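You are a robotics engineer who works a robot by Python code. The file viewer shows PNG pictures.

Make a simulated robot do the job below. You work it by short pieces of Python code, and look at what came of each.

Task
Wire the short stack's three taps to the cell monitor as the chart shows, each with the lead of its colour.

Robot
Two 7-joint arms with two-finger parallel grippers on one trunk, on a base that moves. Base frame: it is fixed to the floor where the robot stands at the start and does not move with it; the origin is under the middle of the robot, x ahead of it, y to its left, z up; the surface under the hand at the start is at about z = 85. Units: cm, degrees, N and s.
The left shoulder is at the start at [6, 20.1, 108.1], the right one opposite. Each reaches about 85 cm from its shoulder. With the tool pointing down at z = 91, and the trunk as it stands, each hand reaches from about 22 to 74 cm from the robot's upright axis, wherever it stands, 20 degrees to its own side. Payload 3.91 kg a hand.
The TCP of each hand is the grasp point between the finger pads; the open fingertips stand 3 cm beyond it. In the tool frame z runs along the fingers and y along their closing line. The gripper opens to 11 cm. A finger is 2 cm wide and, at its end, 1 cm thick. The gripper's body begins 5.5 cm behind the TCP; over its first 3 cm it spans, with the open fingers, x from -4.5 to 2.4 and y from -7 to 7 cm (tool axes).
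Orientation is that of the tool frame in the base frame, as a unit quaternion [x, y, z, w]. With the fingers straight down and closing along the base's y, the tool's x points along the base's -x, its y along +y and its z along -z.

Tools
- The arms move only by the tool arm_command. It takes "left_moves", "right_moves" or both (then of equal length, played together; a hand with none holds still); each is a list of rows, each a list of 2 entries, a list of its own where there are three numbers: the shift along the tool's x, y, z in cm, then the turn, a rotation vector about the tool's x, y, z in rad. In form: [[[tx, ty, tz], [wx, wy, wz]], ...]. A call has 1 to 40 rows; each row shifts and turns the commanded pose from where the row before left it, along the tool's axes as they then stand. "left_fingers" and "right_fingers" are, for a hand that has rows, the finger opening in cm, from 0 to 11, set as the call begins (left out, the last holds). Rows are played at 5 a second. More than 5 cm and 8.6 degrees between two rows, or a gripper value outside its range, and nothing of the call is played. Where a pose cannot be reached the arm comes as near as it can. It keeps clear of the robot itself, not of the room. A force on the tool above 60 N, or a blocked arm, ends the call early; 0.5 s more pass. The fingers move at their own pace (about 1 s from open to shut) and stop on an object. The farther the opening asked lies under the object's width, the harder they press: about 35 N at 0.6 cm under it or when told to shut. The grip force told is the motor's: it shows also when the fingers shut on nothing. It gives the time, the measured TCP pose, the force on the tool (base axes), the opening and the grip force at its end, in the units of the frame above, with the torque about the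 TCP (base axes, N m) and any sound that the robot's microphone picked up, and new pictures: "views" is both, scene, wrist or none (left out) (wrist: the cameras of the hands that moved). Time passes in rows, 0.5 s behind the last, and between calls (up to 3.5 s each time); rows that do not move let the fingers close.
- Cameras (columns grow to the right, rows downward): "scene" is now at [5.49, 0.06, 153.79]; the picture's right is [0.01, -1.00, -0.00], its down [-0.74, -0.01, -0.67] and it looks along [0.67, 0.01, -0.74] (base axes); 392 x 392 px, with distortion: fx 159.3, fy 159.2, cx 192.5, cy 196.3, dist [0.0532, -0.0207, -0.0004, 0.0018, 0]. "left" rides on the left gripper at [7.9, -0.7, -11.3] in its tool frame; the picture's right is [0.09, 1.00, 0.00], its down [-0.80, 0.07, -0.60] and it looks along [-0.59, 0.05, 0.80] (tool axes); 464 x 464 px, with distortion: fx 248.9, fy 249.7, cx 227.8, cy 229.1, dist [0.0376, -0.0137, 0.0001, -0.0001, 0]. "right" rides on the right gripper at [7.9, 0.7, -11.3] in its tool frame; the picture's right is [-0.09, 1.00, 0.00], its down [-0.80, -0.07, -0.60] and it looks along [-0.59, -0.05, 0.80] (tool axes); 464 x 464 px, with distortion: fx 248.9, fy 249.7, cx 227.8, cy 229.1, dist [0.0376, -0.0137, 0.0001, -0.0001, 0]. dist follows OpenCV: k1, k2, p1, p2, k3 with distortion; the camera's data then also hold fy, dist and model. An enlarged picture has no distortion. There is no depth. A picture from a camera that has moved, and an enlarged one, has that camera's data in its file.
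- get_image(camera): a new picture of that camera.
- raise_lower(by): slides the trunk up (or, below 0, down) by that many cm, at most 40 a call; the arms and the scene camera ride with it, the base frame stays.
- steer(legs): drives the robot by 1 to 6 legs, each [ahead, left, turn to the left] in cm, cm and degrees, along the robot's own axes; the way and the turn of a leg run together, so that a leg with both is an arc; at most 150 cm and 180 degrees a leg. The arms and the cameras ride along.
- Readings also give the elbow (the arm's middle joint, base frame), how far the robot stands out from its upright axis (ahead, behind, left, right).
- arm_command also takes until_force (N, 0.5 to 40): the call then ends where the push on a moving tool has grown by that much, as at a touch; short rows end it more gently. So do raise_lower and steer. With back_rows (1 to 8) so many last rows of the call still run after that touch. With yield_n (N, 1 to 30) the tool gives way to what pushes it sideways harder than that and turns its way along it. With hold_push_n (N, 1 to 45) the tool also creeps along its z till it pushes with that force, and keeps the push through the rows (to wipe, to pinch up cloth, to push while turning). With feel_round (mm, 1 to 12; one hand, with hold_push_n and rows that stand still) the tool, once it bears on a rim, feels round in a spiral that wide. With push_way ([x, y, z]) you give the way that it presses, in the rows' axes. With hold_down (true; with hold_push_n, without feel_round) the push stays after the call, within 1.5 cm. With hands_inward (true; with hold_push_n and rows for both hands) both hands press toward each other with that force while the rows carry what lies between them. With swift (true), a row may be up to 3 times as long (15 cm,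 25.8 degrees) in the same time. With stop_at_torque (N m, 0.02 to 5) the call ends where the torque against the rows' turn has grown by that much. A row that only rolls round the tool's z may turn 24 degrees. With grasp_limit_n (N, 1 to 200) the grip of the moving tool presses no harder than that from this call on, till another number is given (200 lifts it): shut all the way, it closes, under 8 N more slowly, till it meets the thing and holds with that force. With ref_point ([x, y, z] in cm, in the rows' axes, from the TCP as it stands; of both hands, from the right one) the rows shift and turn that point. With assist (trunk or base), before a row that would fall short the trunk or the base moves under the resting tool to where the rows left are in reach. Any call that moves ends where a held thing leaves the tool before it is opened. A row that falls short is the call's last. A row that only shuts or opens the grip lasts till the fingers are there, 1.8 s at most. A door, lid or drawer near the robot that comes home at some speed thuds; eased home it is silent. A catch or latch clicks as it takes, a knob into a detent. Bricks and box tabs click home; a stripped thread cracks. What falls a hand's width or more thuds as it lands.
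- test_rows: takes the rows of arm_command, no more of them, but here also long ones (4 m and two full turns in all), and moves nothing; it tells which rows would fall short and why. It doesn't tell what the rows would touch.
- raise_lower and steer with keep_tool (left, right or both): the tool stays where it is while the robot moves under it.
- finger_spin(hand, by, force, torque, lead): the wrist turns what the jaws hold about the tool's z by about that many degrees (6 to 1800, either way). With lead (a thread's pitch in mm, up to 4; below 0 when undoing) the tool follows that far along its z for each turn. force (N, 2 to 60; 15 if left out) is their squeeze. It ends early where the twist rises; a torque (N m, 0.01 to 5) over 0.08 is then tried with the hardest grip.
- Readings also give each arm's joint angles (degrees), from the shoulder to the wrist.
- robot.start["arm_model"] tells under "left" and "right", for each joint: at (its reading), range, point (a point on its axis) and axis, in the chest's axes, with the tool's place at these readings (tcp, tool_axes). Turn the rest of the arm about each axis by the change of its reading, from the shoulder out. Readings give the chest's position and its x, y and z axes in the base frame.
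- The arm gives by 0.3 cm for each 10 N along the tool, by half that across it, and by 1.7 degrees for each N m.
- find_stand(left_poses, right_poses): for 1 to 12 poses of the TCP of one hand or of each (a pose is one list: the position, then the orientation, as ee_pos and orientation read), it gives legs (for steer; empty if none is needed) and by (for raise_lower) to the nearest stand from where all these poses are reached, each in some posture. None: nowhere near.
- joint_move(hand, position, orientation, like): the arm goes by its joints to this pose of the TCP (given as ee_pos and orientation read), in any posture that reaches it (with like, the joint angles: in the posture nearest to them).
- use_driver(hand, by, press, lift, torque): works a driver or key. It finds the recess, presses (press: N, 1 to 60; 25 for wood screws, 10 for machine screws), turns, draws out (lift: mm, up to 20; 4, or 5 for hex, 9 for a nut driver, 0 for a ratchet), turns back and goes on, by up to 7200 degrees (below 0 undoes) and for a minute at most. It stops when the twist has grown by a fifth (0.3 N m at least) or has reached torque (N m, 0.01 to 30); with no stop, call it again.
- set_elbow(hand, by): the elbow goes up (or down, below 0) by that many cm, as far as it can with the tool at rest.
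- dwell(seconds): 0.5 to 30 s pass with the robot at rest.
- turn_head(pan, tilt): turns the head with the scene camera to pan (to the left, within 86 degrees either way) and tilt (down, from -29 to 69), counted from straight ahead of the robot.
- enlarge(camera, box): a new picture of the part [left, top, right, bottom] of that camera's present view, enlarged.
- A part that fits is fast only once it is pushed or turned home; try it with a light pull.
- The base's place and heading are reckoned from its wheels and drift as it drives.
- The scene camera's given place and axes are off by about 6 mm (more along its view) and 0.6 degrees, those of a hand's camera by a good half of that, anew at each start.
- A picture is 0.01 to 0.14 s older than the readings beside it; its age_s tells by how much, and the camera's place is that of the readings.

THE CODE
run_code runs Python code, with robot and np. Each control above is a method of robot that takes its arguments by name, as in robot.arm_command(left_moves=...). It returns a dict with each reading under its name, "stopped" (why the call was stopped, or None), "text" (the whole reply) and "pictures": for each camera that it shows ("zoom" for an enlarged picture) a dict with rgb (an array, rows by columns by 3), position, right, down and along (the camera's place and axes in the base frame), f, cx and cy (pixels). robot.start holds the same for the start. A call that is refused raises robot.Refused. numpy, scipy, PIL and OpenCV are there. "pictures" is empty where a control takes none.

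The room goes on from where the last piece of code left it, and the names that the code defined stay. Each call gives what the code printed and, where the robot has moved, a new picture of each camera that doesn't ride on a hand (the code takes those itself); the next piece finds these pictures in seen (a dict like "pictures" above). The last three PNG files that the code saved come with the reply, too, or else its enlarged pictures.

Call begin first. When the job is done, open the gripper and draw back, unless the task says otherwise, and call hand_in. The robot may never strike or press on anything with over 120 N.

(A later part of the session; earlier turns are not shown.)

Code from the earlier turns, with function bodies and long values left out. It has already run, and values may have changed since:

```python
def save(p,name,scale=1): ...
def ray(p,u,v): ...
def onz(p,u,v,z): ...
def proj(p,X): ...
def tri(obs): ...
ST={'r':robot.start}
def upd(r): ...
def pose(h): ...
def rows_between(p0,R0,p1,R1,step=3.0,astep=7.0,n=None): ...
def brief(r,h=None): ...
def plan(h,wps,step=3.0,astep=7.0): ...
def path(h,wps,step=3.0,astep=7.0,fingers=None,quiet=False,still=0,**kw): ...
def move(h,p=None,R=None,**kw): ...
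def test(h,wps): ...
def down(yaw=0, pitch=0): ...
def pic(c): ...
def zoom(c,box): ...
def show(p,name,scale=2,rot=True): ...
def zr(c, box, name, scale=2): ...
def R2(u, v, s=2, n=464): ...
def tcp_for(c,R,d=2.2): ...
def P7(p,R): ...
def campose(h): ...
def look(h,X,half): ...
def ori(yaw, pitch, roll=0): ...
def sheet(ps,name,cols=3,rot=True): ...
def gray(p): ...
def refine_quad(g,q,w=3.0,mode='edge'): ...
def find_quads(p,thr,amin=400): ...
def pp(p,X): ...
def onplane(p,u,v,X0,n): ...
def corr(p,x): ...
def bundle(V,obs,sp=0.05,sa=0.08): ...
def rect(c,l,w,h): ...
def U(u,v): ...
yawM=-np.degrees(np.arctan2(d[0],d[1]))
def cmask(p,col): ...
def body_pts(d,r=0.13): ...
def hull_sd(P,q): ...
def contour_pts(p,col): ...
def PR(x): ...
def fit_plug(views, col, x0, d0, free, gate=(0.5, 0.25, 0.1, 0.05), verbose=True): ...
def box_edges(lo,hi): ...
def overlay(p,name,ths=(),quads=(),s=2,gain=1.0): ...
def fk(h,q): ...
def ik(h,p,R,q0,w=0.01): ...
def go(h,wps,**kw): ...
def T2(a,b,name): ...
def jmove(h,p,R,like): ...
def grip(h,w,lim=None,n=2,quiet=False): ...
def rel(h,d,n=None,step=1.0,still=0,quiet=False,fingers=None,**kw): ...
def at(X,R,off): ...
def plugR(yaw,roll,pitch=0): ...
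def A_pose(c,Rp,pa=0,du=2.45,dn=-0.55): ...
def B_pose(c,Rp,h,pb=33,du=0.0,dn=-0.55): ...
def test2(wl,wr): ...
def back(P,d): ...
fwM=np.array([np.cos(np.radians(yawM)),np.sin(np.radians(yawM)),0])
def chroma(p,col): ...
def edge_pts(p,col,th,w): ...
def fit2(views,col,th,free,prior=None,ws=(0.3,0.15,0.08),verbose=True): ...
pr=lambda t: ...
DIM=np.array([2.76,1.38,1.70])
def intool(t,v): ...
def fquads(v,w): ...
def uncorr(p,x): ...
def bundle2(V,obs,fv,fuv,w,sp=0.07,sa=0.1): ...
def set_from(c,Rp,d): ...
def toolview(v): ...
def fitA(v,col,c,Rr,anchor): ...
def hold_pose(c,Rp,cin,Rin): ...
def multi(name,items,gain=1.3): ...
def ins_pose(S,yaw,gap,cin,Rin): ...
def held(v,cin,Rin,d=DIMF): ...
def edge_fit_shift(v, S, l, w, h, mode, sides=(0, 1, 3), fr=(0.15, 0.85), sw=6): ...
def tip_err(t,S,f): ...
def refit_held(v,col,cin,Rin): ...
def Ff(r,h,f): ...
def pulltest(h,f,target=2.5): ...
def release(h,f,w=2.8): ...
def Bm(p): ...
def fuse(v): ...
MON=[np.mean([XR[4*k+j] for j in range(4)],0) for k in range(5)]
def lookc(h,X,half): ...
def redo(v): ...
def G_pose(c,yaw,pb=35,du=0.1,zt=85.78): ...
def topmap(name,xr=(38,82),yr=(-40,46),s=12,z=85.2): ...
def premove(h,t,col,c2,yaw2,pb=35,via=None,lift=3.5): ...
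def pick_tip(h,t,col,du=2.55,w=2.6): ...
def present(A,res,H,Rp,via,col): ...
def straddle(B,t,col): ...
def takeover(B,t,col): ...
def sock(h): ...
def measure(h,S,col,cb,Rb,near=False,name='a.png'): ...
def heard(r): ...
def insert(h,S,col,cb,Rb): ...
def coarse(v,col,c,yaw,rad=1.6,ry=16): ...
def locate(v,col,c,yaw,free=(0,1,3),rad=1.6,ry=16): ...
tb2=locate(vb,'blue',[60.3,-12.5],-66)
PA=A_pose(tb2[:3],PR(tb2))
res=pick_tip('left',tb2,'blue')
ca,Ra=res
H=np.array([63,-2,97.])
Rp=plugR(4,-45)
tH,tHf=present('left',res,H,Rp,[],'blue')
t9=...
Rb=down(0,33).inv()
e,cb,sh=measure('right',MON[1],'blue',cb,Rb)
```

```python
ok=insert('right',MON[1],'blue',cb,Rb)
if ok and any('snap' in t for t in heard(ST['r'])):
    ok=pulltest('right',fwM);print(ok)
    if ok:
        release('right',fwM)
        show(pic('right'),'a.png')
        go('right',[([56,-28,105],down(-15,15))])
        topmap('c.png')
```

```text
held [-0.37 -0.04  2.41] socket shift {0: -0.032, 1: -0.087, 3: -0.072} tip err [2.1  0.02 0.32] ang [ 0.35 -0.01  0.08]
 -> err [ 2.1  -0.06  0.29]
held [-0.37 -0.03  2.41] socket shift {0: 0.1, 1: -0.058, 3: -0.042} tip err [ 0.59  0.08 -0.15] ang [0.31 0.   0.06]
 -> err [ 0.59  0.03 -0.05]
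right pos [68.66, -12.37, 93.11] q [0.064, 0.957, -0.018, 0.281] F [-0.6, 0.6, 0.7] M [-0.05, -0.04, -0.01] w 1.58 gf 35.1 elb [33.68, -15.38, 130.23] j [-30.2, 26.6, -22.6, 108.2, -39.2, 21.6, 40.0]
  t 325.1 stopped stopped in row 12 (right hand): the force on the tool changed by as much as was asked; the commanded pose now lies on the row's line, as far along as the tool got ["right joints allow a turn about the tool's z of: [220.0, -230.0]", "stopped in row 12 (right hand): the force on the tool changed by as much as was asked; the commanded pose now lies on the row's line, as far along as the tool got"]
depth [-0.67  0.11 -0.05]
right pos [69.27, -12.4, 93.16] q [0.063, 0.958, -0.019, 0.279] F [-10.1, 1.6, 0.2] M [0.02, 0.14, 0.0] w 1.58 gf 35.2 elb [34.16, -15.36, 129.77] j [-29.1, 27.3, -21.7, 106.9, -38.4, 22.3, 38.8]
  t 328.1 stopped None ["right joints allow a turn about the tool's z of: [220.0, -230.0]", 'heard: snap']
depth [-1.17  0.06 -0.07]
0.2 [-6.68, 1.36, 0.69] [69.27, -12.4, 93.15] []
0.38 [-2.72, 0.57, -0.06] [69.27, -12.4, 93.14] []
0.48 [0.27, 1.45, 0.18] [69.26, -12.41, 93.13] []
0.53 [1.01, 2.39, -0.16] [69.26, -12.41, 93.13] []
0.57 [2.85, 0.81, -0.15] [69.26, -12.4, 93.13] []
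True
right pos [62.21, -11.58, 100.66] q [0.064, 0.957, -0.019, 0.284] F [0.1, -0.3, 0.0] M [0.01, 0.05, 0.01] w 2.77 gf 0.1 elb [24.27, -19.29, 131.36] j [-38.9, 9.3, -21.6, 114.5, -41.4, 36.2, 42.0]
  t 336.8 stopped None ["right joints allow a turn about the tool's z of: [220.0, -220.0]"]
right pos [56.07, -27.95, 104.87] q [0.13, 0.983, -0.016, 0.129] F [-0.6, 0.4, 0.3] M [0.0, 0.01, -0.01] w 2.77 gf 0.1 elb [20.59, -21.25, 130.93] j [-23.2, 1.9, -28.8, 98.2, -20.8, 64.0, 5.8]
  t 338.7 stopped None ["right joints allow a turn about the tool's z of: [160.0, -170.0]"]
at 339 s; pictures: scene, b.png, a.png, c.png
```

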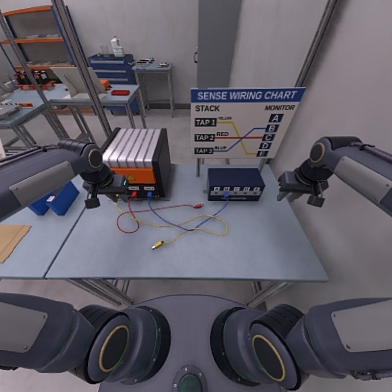

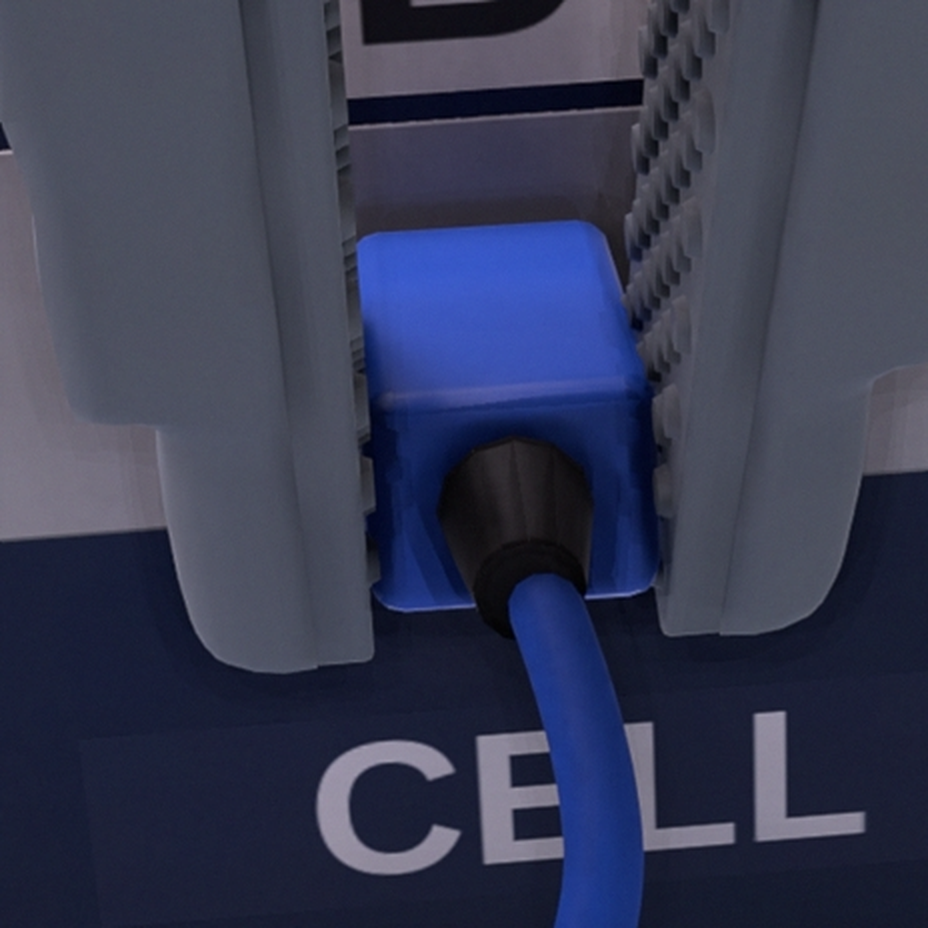

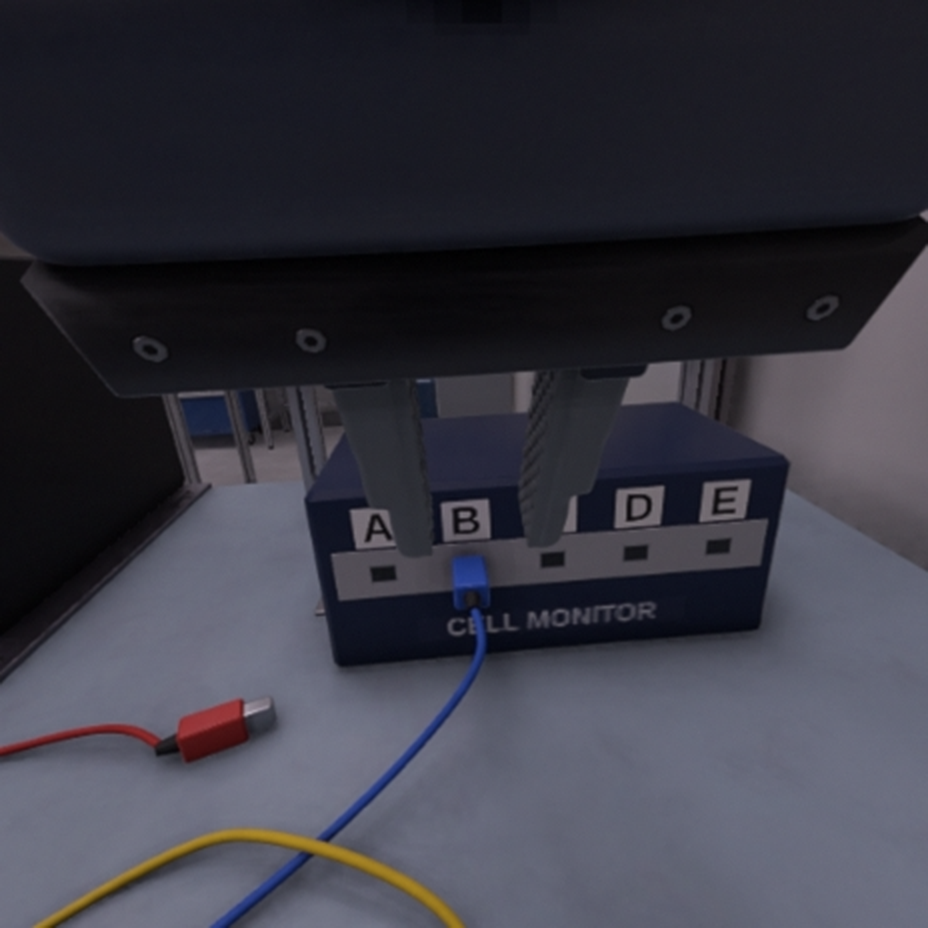

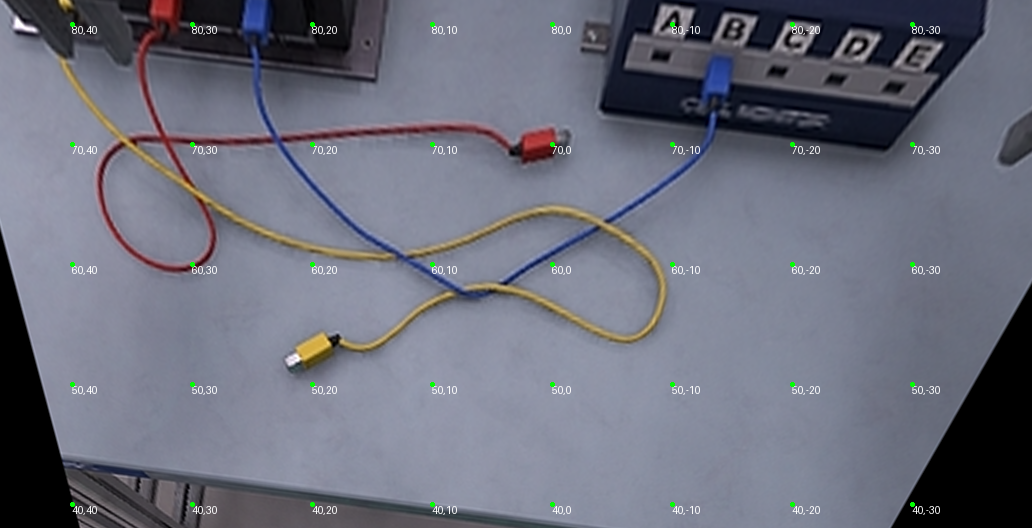

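```python
PG=G_pose([69.6,0.6],-75,10)
r=go('left',[([65,14,102],down(-45,8)),(PG[0]+[0,0,6],PG[1])],fingers=2.6,still=2)
g1=lookc('left',[69.6,0.6,86],60);tr=locate(g1,'red',[69.7,0.5],-76);overlay(g1,'b.png',[tr])
vb=premove('left',tr,'red',[68.2,3.2],-78,pb=10,lift=1.2)
tr=locate(vb,'red',[68.2,3.2],-78)
```

```text
left pos [69.45, 0.78, 94.67] q [0.607, 0.79, -0.055, 0.067] F [-0.4, -0.3, 0.2] M [-0.01, 0.04, -0.04] w 2.58 gf 0.0 elb [48.58, 26.54, 124.28] j [-21.0, 45.3, 11.7, 75.4, -21.6, 63.7, -28.3]
  t 341.6 stopped None ["left joints allow a turn about the tool's z of: [160.0, -250.0]"]
fit2 [ 70.3    0.28  85.85 -78.62   0.     0.     2.76   1.38   1.7 ] n [139] med 0.0024
fit2 [ 70.23   0.24  85.85 -78.68   0.     0.     2.76   1.38   1.7 ] n [160] med 0.0031
left pos [70.03, 0.8, 88.57] q [0.632, 0.771, -0.054, 0.065] F [-0.5, 0.5, -0.4] M [-0.02, -0.03, 0.01] w 2.58 gf 0.1 elb [51.0, 26.03, 122.2] j [-18.8, 50.5, 11.1, 77.5, -23.6, 56.8, -31.8]
  t 344.8 stopped None ["left joints allow a turn about the tool's z of: [160.0, -250.0]"]
left pos [69.98, 0.7, 88.74] q [0.632, 0.771, -0.054, 0.066] F [0.6, 0.0, -0.6] M [-0.05, 0.0, -0.02] w 1.29 gf 19.9 elb [51.0, 26.03, 122.2] j [-18.8, 50.5, 11.0, 77.6, -23.7, 56.7, -31.7]
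  t 347.2 stopped None ["left joints allow a turn about the tool's z of: [160.0, -250.0]"]
left pos [68.25, 3.59, 88.73] q [0.628, 0.773, -0.057, 0.068] F [-0.5, -0.5, 0.7] M [0.0, 0.04, -0.03] w 1.29 gf 20.6 elb [49.41, 28.41, 123.69] j [-16.5, 45.2, 11.0, 85.9, -23.5, 53.1, -31.9]
  t 349.8 stopped None ["left joints allow a turn about the tool's z of: [160.0, -260.0]"]
fit2 [ 68.46   3.28  85.85 -79.45   0.     0.     2.76   1.38   1.7 ] n [128] med 0.0021
at 352 s; pictures: scene, b.png, a.png
```

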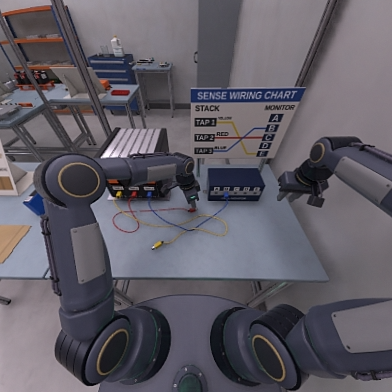

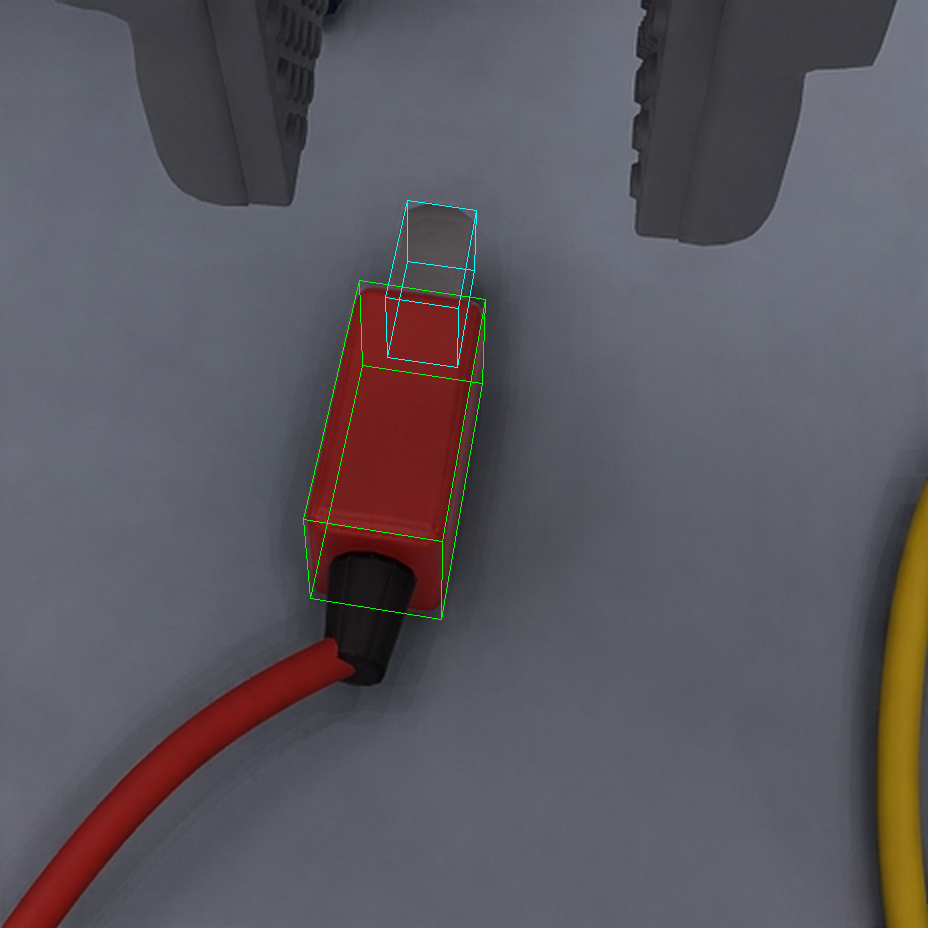

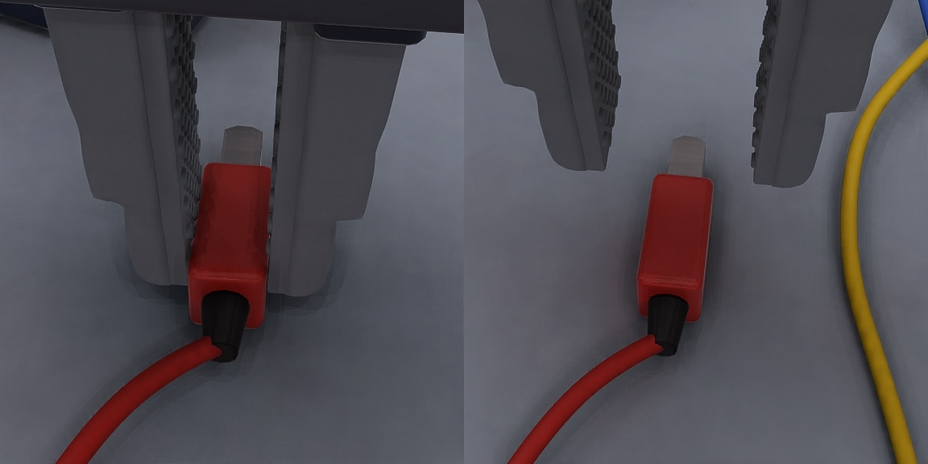

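```python
res=pick_tip('left',tr,'red')
if res is not None:
    ca,Ra=res;H=np.array([63,-1,97.]);Rp=plugR(2,-45)
    r=go('left',[hold_pose([66,3,94],plugR(-60,-8),ca,Ra),hold_pose([64,1,96.5],plugR(-25,-28),ca,Ra),hold_pose(H,Rp,ca,Ra)],step=2,astep=5)
    tH,tHf=present('left',res,H,Rp,[],'red')
    if np.abs(tH[3:6]-tHf[3:6]).max()<3: t9,c9,r=straddle('right',tH,'red')
```

```text
fit2 [ 68.49   3.28  85.85 -79.71   0.     0.     2.76   1.38   1.7 ] n [155] med 0.0026
fit2 [ 68.41   3.25  85.85 -79.79   0.     0.     2.76   1.38   1.7 ] n [192] med 0.0058
fit2 [ 68.4    3.3   85.96 -79.57   0.     0.     2.76   1.38   1.7 ] n [193] med 0.0016
in tool [ 2.67 -0.05  2.46] [ 0.28 -0.1  -0.18]
left pos [68.87, 0.87, 88.46] q [0.642, 0.766, 0.003, -0.001] F [-0.8, -0.4, 1.8] M [0.02, 0.01, -0.01] w 0.7 gf 29.5 elb [50.73, 22.81, 121.84] j [-23.9, 53.1, 8.3, 74.4, -26.9, 65.7, -28.7]
  t 358.3 stopped None ["left joints allow a turn about the tool's z of: [160.0, -250.0]"]
fit2 [ 68.29   3.34  88.95 -79.88   0.19   0.14   2.76   1.38   1.7 ] n [193] med 0.0053
held [ 2.55 -0.02  2.46]
left pos [65.55, 1.01, 98.62] q [-0.019, 0.923, -0.384, 0.008] F [-0.4, 0.7, -0.3] M [-0.02, -0.02, 0.0] w 0.7 gf 30.3 elb [45.05, 35.05, 127.34] j [-8.6, 31.0, 13.0, 97.0, 22.4, 39.4, 11.7]
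  t 364.1 stopped None ["left joints allow a turn about the tool's z of: [250.0, -180.0]"]
left pos [65.51, 0.67, 98.67] q [-0.016, 0.923, -0.384, 0.009] F [-0.3, 0.0, -0.9] M [0.01, -0.03, 0.01] w 0.7 gf 29.6 elb [44.39, 34.5, 127.02] j [-9.1, 31.1, 12.9, 96.6, 22.1, 39.6, 12.2]
  t 367.3 stopped None ["left joints allow a turn about the tool's z of: [250.0, -180.0]"]
right pos [59.23, -4.8, 100.75] q [0.092, 0.888, 0.371, 0.255] F [0.1, -0.9, -0.1] M [-0.02, 0.0, -0.03] w 3.36 gf 0.0 elb [23.06, -20.1, 131.46] j [-31.7, 6.6, -29.8, 122.4, 54.6, 34.2, -39.9]
  t 368.6 stopped None ["right joints allow a turn about the tool's z of: [220.0, -130.0]"]
fit2 [ 63.11  -1.2   96.94   2.19  -0.17 -45.08   2.76   1.38   1.7 ] n [193, 133] med 0.0076
fit2 [ 63.11  -1.2   96.94   2.17  -0.22 -45.6    2.76   1.38   1.7 ] n [192, 133] med 0.0048
nominal [ 63.1   -1.18  96.99   2.19  -0.17 -45.08]
right pos [61.72, -2.39, 98.18] q [0.09, 0.887, 0.374, 0.257] F [-0.5, 0.2, 0.1] M [0.02, -0.02, -0.01] w 3.36 gf 0.1 elb [27.68, -17.74, 131.52] j [-32.7, 15.4, -30.0, 121.2, 69.6, 32.9, -52.7]
  t 371.7 stopped None ["right joints allow a turn about the tool's z of: [230.0, -120.0]"]
fit2 [ 63.23  -1.15  96.86   2.19  -0.17 -45.08   2.76   1.38   1.7 ] n [155] med 0.004
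in tool [-0.28 -0.1   2.27]
at 372 s; pictures: scene, a.png, b.png
```

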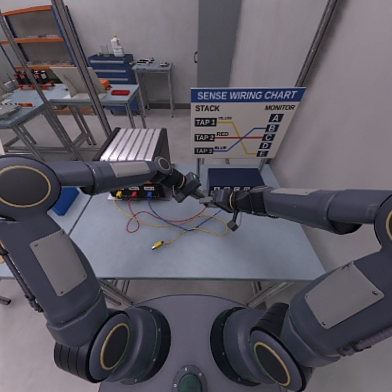

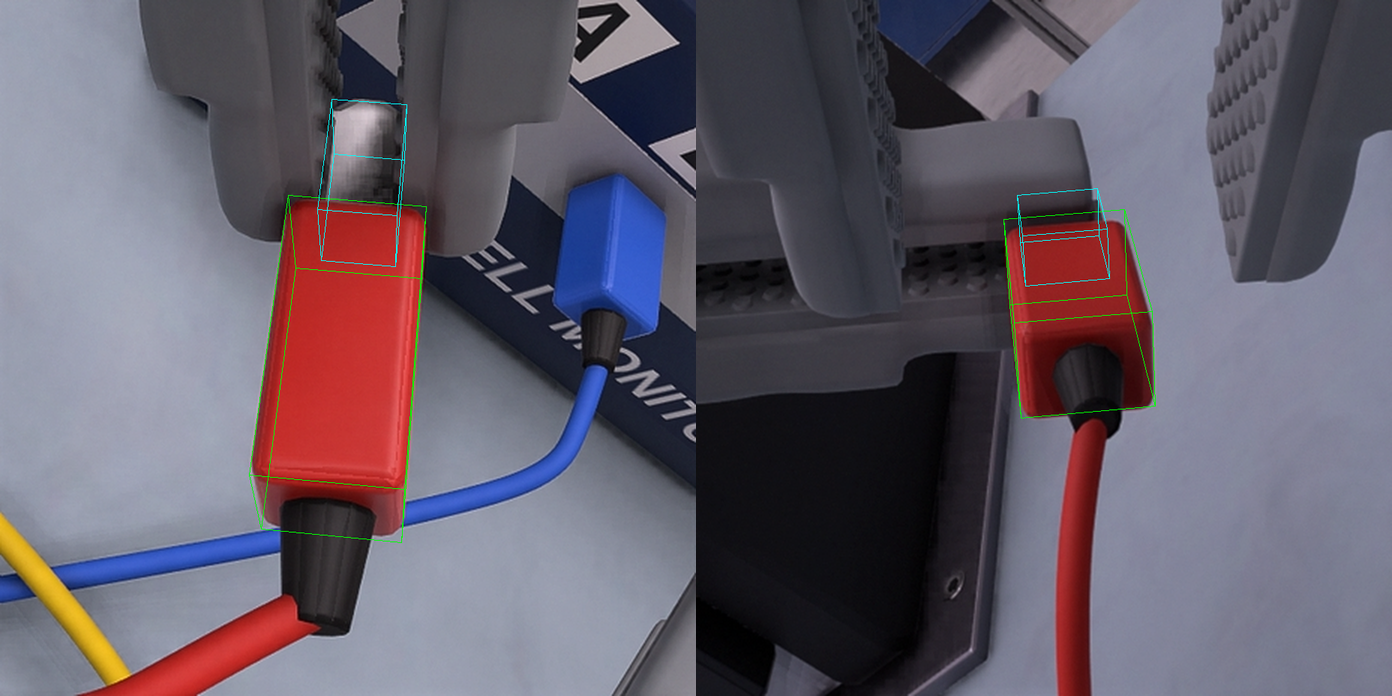

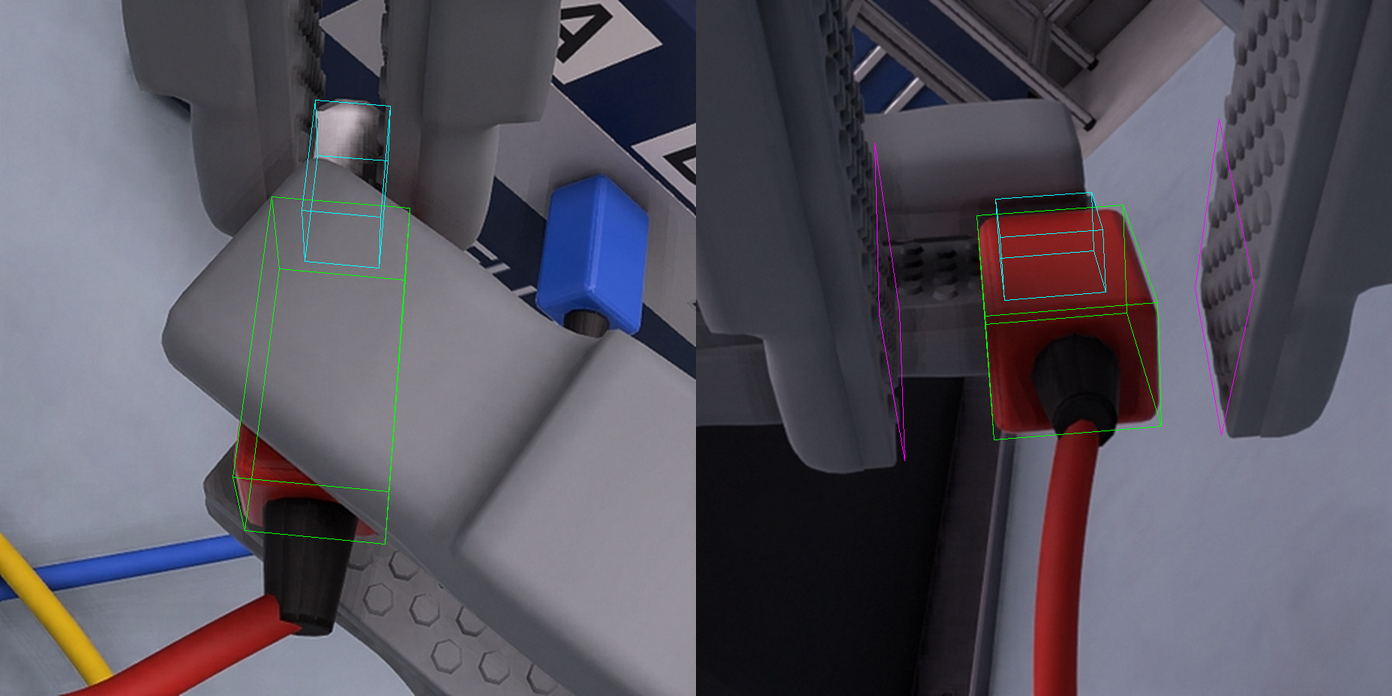

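```python
cb,Rb=takeover('right',t9,'red');Rb=down(0,33).inv();cb=np.array([-0.27,0,2.25])
go('left',[([64,16,105],ori(0,8,-15)),([68,26,106],down(-8,10))],quiet=True)
o1=pic('left')
r=go('right',[hold_pose([63.5,-9,96],plugR(-4,15),cb,Rb)],step=1,astep=4,still=3,until_force=4)
o2=pic('left')
if not r['stopped']:
    r=go('right',[hold_pose([64,-16.3,94.5],plugR(yawM,0),cb,Rb)],step=1,astep=4,still=3,until_force=4)
print(r.get('right_mean force'))
o3=pic('left');sheet([o1,o2,o3],'a.png',3);show(o3,'b.png');topmap('c.png')
```

```text
right pos [61.61, -2.34, 98.2] q [0.09, 0.887, 0.373, 0.257] F [0.1, -0.4, 0.1] M [-0.02, 0.05, -0.02] w 1.59 gf 34.7 elb [27.64, -17.9, 131.23] j [-32.6, 15.5, -30.0, 121.2, 69.7, 32.9, -52.8]
  t 373.5 stopped None ["right joints allow a turn about the tool's z of: [230.0, -120.0]"]
other [-0.2, 0.3, 1.5]
fit2 [ 63.28  -1.01  96.96   2.19  -0.17 -45.08   2.76   1.38   1.7 ] n [172] med 0.0146
held [-0.37  0.01  2.33] [-0.2  0.1 -0.2]
right pos [62.02, -9.31, 97.68] q [0.072, 0.949, 0.113, 0.287] F [1.0, -0.8, -0.4] M [0.0, -0.04, 0.06] w 1.59 gf 34.8 elb [24.85, -14.04, 132.27] j [-63.5, 16.2, -58.7, 119.0, 16.8, 21.3, -8.9]
  t 383.3 stopped None ["right joints allow a turn about the tool's z of: [230.0, -200.0]"]
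right pos [62.53, -16.27, 96.03] q [0.063, 0.957, -0.018, 0.282] F [0.7, 0.1, 0.2] M [0.04, -0.01, -0.02] w 1.59 gf 34.9 elb [27.03, -9.9, 132.24] j [-65.1, 23.8, -68.6, 117.5, 7.4, 20.0, -7.2]
  t 386.9 stopped None ["right joints allow a turn about the tool's z of: [230.0, -210.0]"]
[0.22, -0.16, -0.29]
at 387 s; pictures: scene, a.png, b.png, c.png
```

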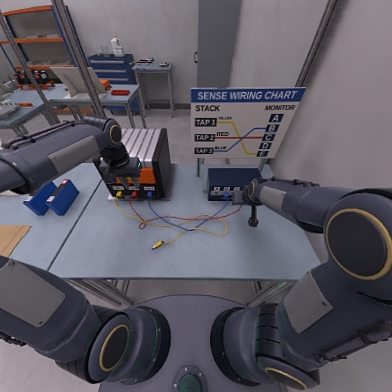

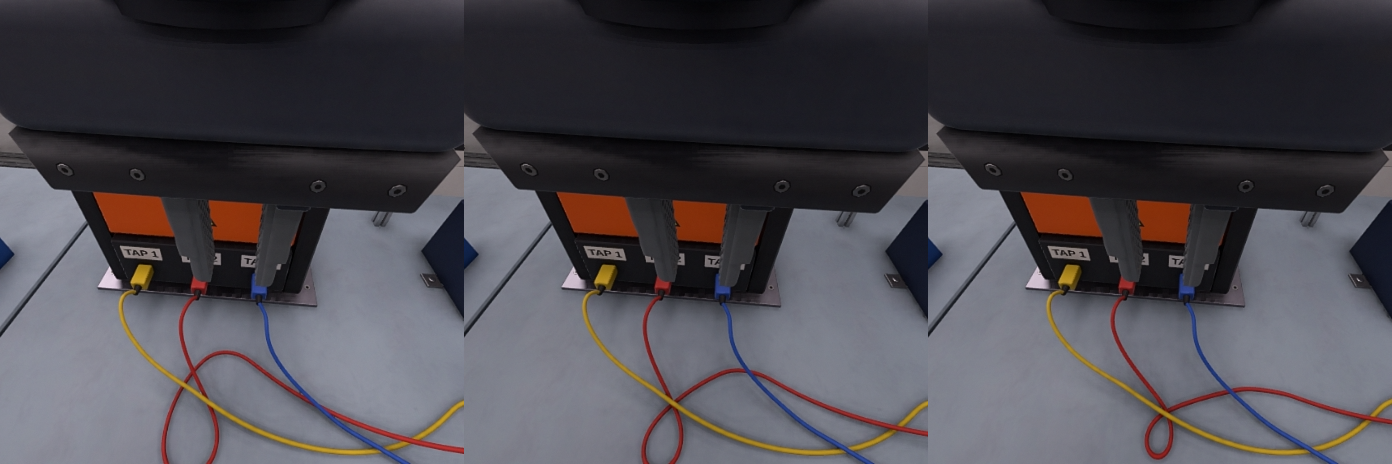

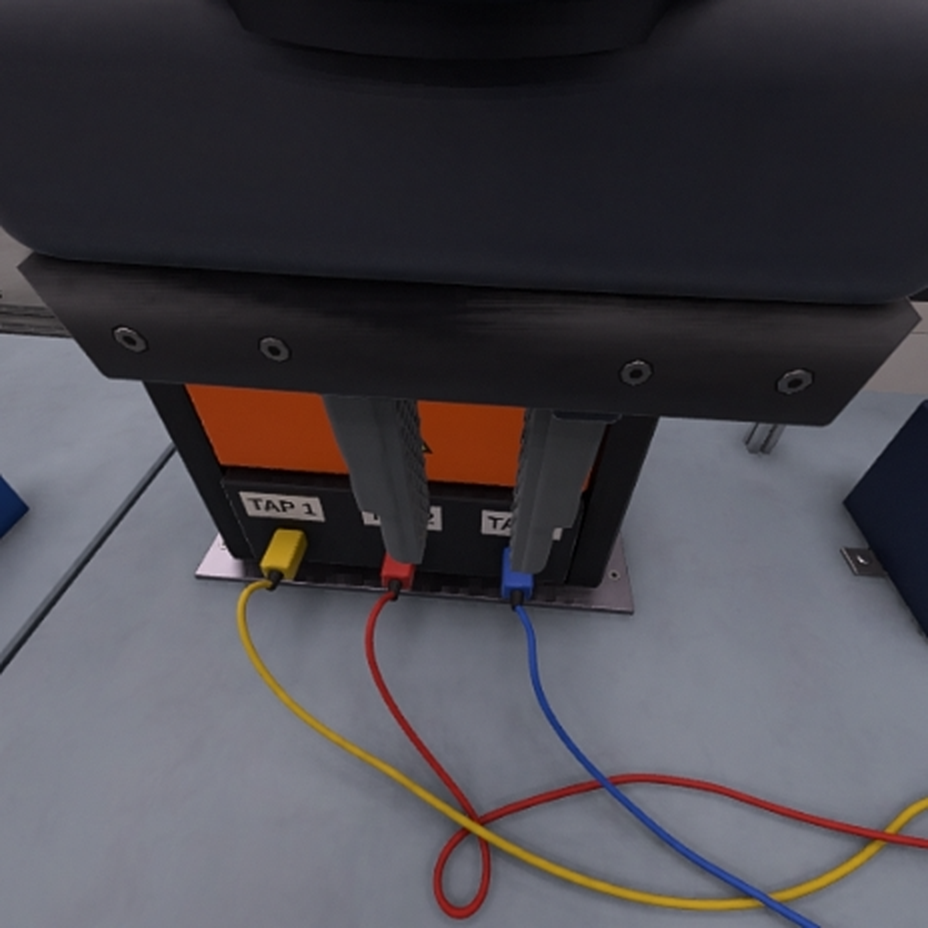

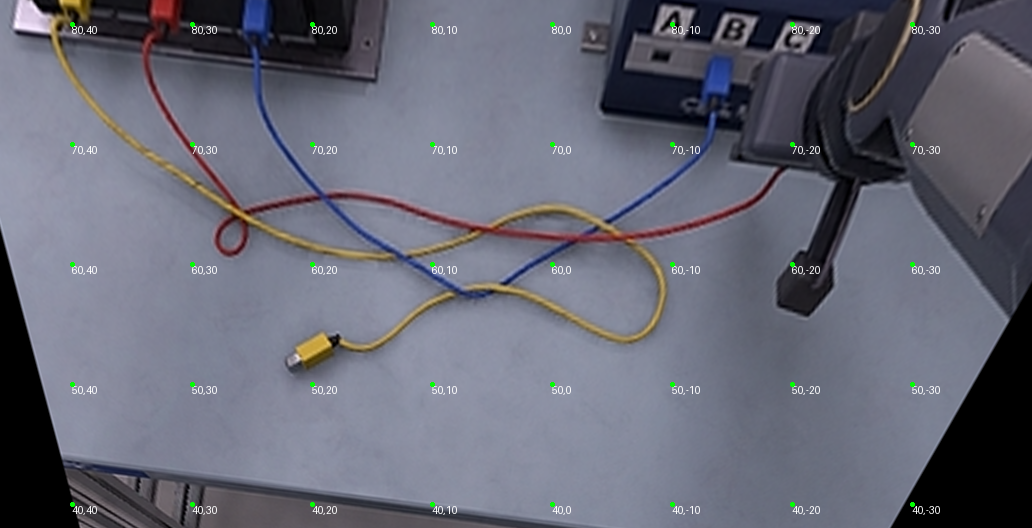

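```python
r=go('right',[ins_pose(MON[2],yawM,4.5,cb,Rb),ins_pose(MON[2],yawM,2,cb,Rb)],step=1,astep=4,still=3,until_force=4)
print(r.get('right_mean force'))
e,cb,sh=measure('right',MON[2],'red',cb,Rb)
show(pic('right'),'b.png');show(pic('left'),'c.png')
```

```text
right pos [65.57, -16.41, 93.14] q [0.068, 0.956, -0.02, 0.285] F [0.2, -0.2, -0.7] M [0.01, -0.01, 0.02] w 1.59 gf 34.6 elb [31.76, -9.98, 131.04] j [-50.8, 28.7, -55.6, 114.3, 11.8, 15.1, -10.1]
  t 389.9 stopped None ["right joints allow a turn about the tool's z of: [230.0, -220.0]"]
[0.0, -0.05, -0.02]
held [-0.3   0.03  2.23] socket shift {0: -0.009, 1: -0.092, 3: -0.074} tip err [ 2.06 -0.1  -0.24] ang [-0.29 -0.14  0.03]
 -> err [ 2.06 -0.18 -0.25]
at 390 s; pictures: scene, a.png, b.png, c.png
```

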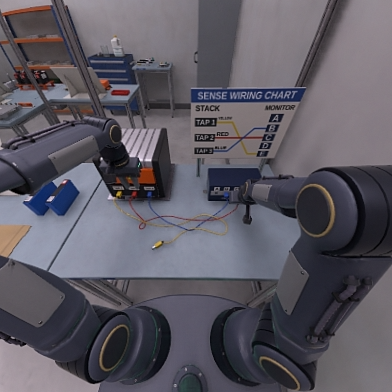

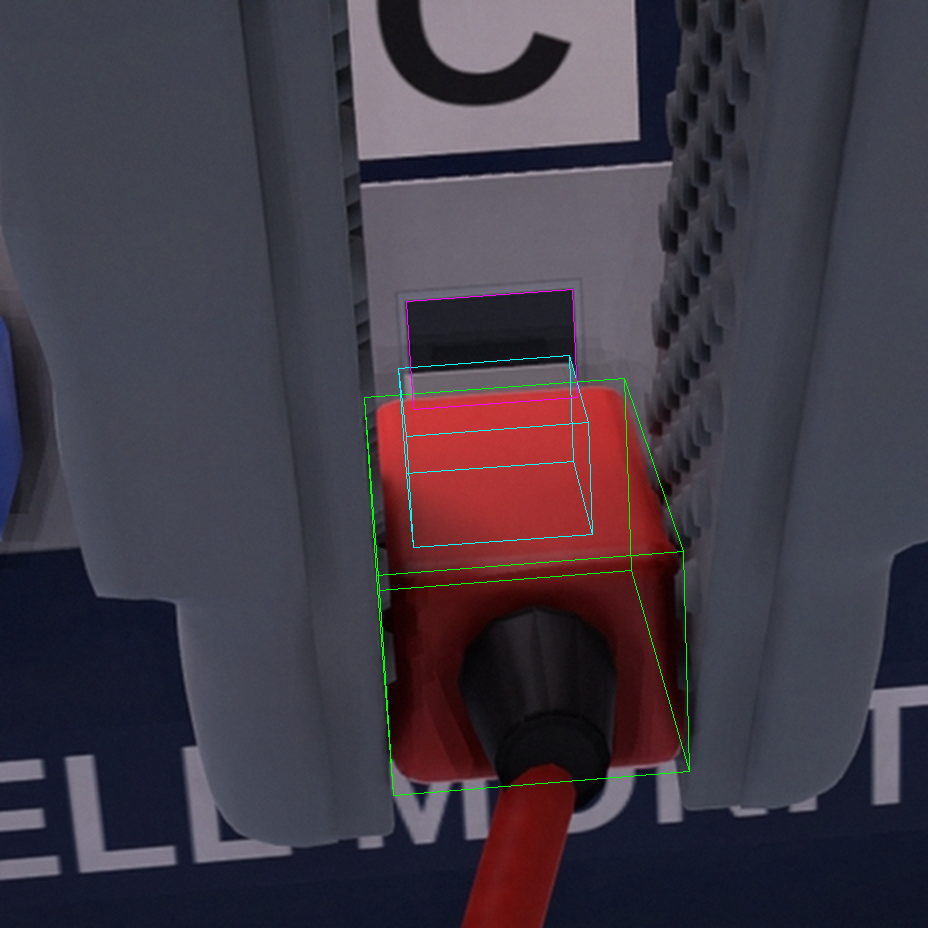

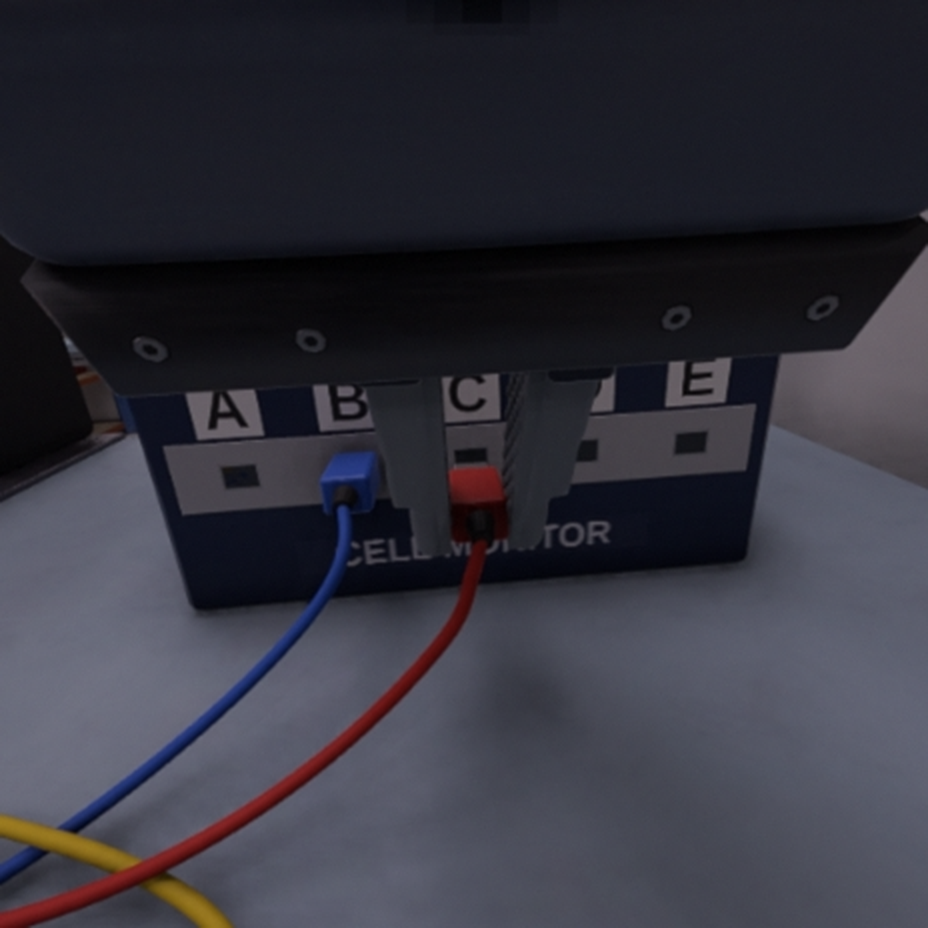

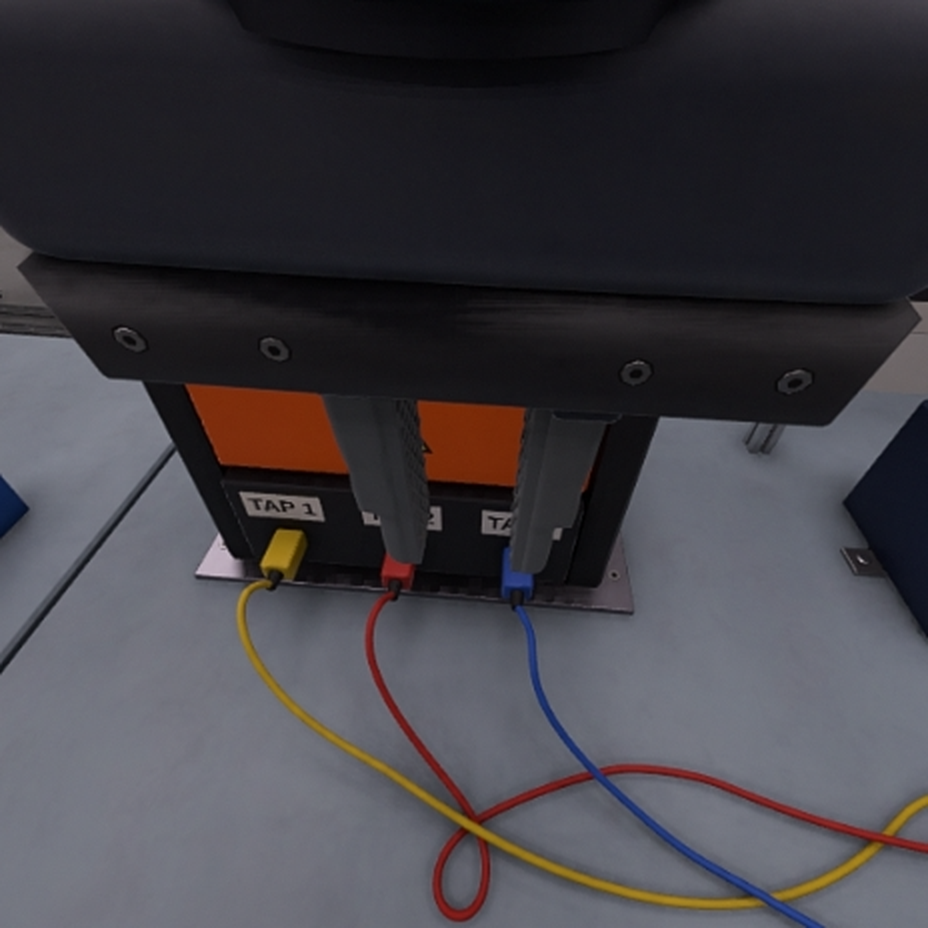

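```python
ok=insert('right',MON[2],'red',cb,Rb)
if ok and any('snap' in t for t in heard(ST['r'])):
    ok=pulltest('right',fwM);print(ok)
    if ok:
        release('right',fwM,2.6)
        show(pic('right'),'a.png')
        go('right',[([58,-28,105],down(-15,15))])
        topmap('c.png')
```

```text
held [-0.3   0.03  2.23] socket shift {0: -0.009, 1: -0.092, 3: -0.074} tip err [ 2.06 -0.1  -0.24] ang [-0.29 -0.14  0.03]
 -> err [ 2.06 -0.18 -0.25]
held [-0.3   0.03  2.23] socket shift {0: 0.094, 1: -0.055, 3: -0.047} tip err [0.43 0.01 0.07] ang [-0.27 -0.19  0.01]
 -> err [ 0.43 -0.04  0.16]
right pos [68.34, -16.87, 93.09] q [0.066, 0.957, -0.019, 0.28] F [-0.5, 1.6, 0.9] M [0.05, 0.07, 0.05] w 1.59 gf 34.9 elb [33.84, -10.39, 130.14] j [-44.6, 31.2, -50.8, 108.4, 13.0, 17.6, -11.5]
  t 395.1 stopped stopped in row 12 (right hand): the force on the tool changed by as much as was asked; the commanded pose now lies on the row's line, as far along as the tool got ["right joints allow a turn about the tool's z of: [230.0, -220.0]", "stopped in row 12 (right hand): the force on the tool changed by as much as was asked; the commanded pose now lies on the row's line, as far along as the tool got"]
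depth [-0.78 -0.01 -0.12]
right pos [68.86, -16.9, 93.08] q [0.067, 0.959, -0.018, 0.276] F [-12.2, 4.5, 1.0] M [0.04, 0.11, 0.1] w 1.59 gf 35.2 elb [34.47, -10.44, 130.01] j [-43.3, 32.1, -49.9, 106.7, 13.3, 18.9, -11.7]
  t 398.1 stopped None ["right joints allow a turn about the tool's z of: [230.0, -220.0]", 'heard: snap']
depth [-1.2  -0.06 -0.07]
0.2 [-7.45, 2.76, 0.8] [68.86, -16.9, 93.07] []
0.39 [-1.86, 2.17, 0.04] [68.85, -16.9, 93.05] []
0.49 [0.78, 2.03, -0.03] [68.85, -16.91, 93.06] []
0.53 [2.16, 1.75, -0.09] [68.84, -16.9, 93.04] []
0.56 [2.76, 2.19, -0.17] [68.84, -16.9, 93.04] []
0.59 [2.02, 2.3, 0.25] [68.84, -16.9, 93.04] []
0.62 [5.11, 1.76, 0.0] [68.84, -16.9, 93.04] []
True
right pos [61.85, -15.99, 100.56] q [0.068, 0.956, -0.019, 0.284] F [-0.2, 0.0, 0.8] M [-0.01, 0.01, 0.01] w 2.61 gf 0.0 elb [23.43, -10.96, 132.87] j [-78.0, 19.9, -78.9, 114.6, -0.9, 28.2, 0.6]
  t 408.7 stopped None ["right joints allow a turn about the tool's z of: [230.0, -200.0]"]
right pos [58.01, -28.03, 105.1] q [0.127, 0.983, -0.018, 0.13] F [0.0, -0.4, -0.2] M [-0.02, 0.0, 0.02] w 2.61 gf 0.1 elb [25.1, -14.41, 132.46] j [-61.7, 15.9, -79.8, 94.8, -1.1, 61.5, -9.9]
  t 410.2 stopped None ["right joints allow a turn about the tool's z of: [230.0, -170.0]"]
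at 410 s; pictures: scene, b.png, a.png, c.png
```

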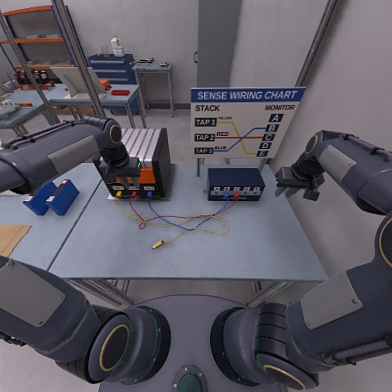

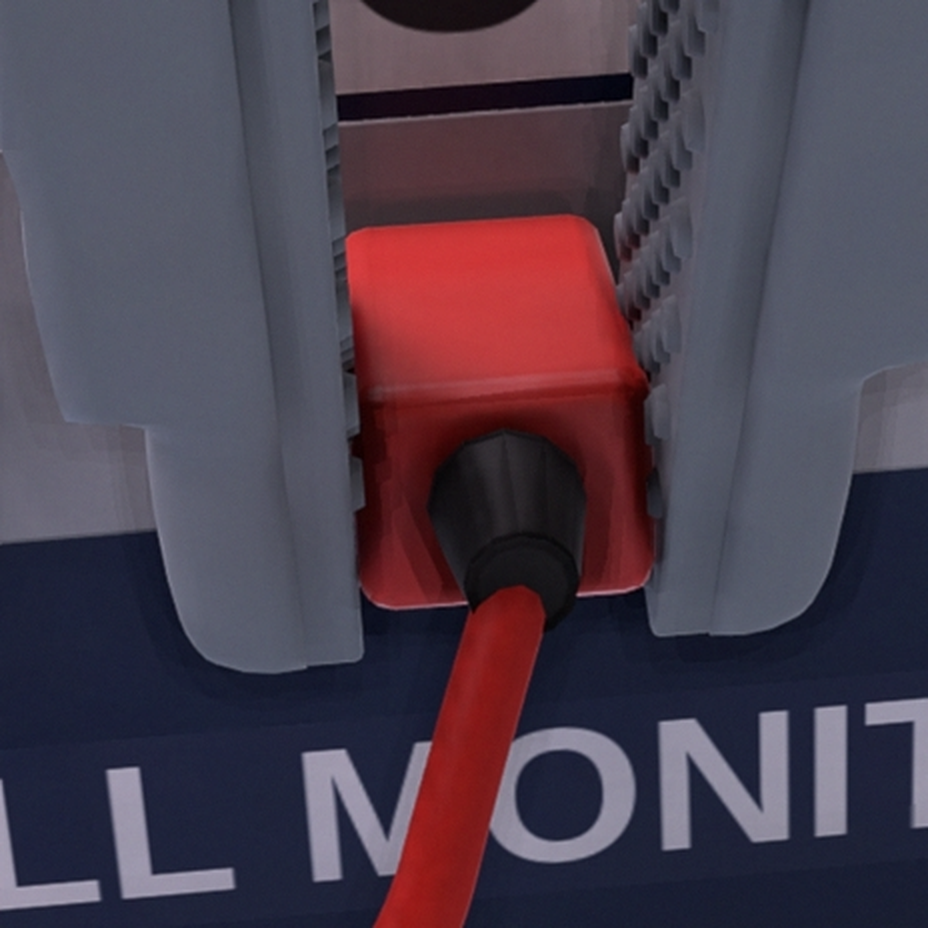

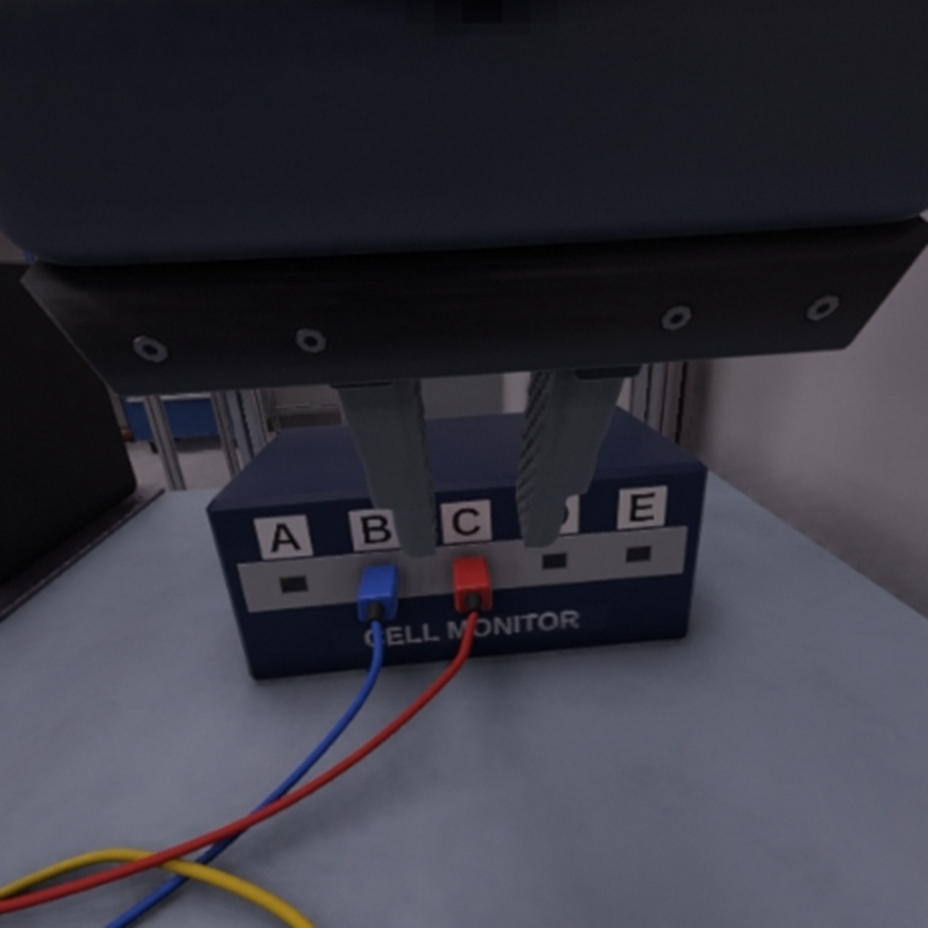

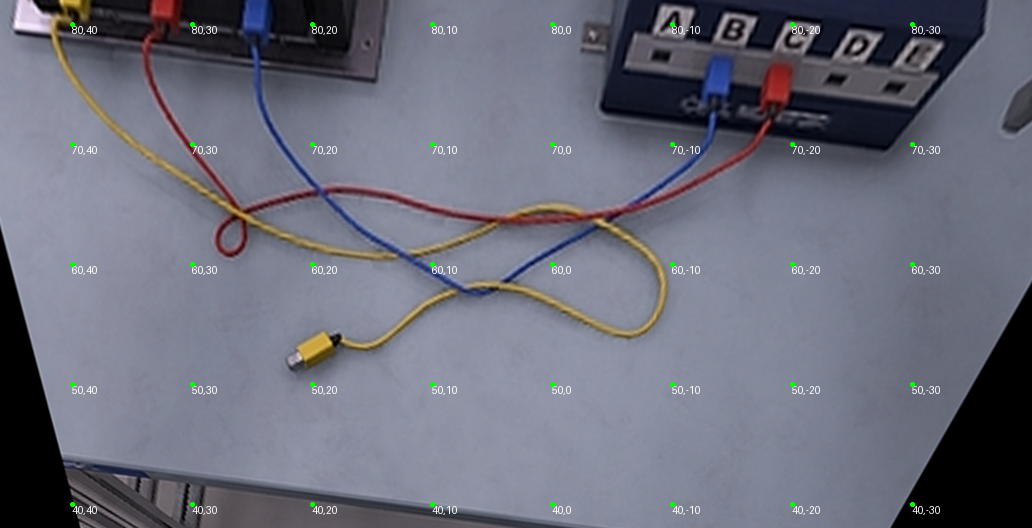

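```python
ty2=np.r_[52.7,19.3,85.85,122,0,0,DIM];PA=A_pose(ty2[:3],PR(ty2))
print(ST['r']['left_joint angles'])
print(ik('left',*PA,[-20,20,0,110,-10,50,140]))
wps=[([60,24,100],down(40,0)),([54,22,97],down(90,0)),(PA[0]+[0,0,7],PA[1])]
print(test('left',wps+[PA]))
```

```text
[-11.1, 14.0, 0.1, 87.5, -22.2, 73.2, 14.6]
(array([-24.61,  14.76,  -8.31, 129.31, -24.67,  44.7 , 165.07]), np.float64(0.018108540363343383))
every row is in reach
at 410 s; pictures: scene
```

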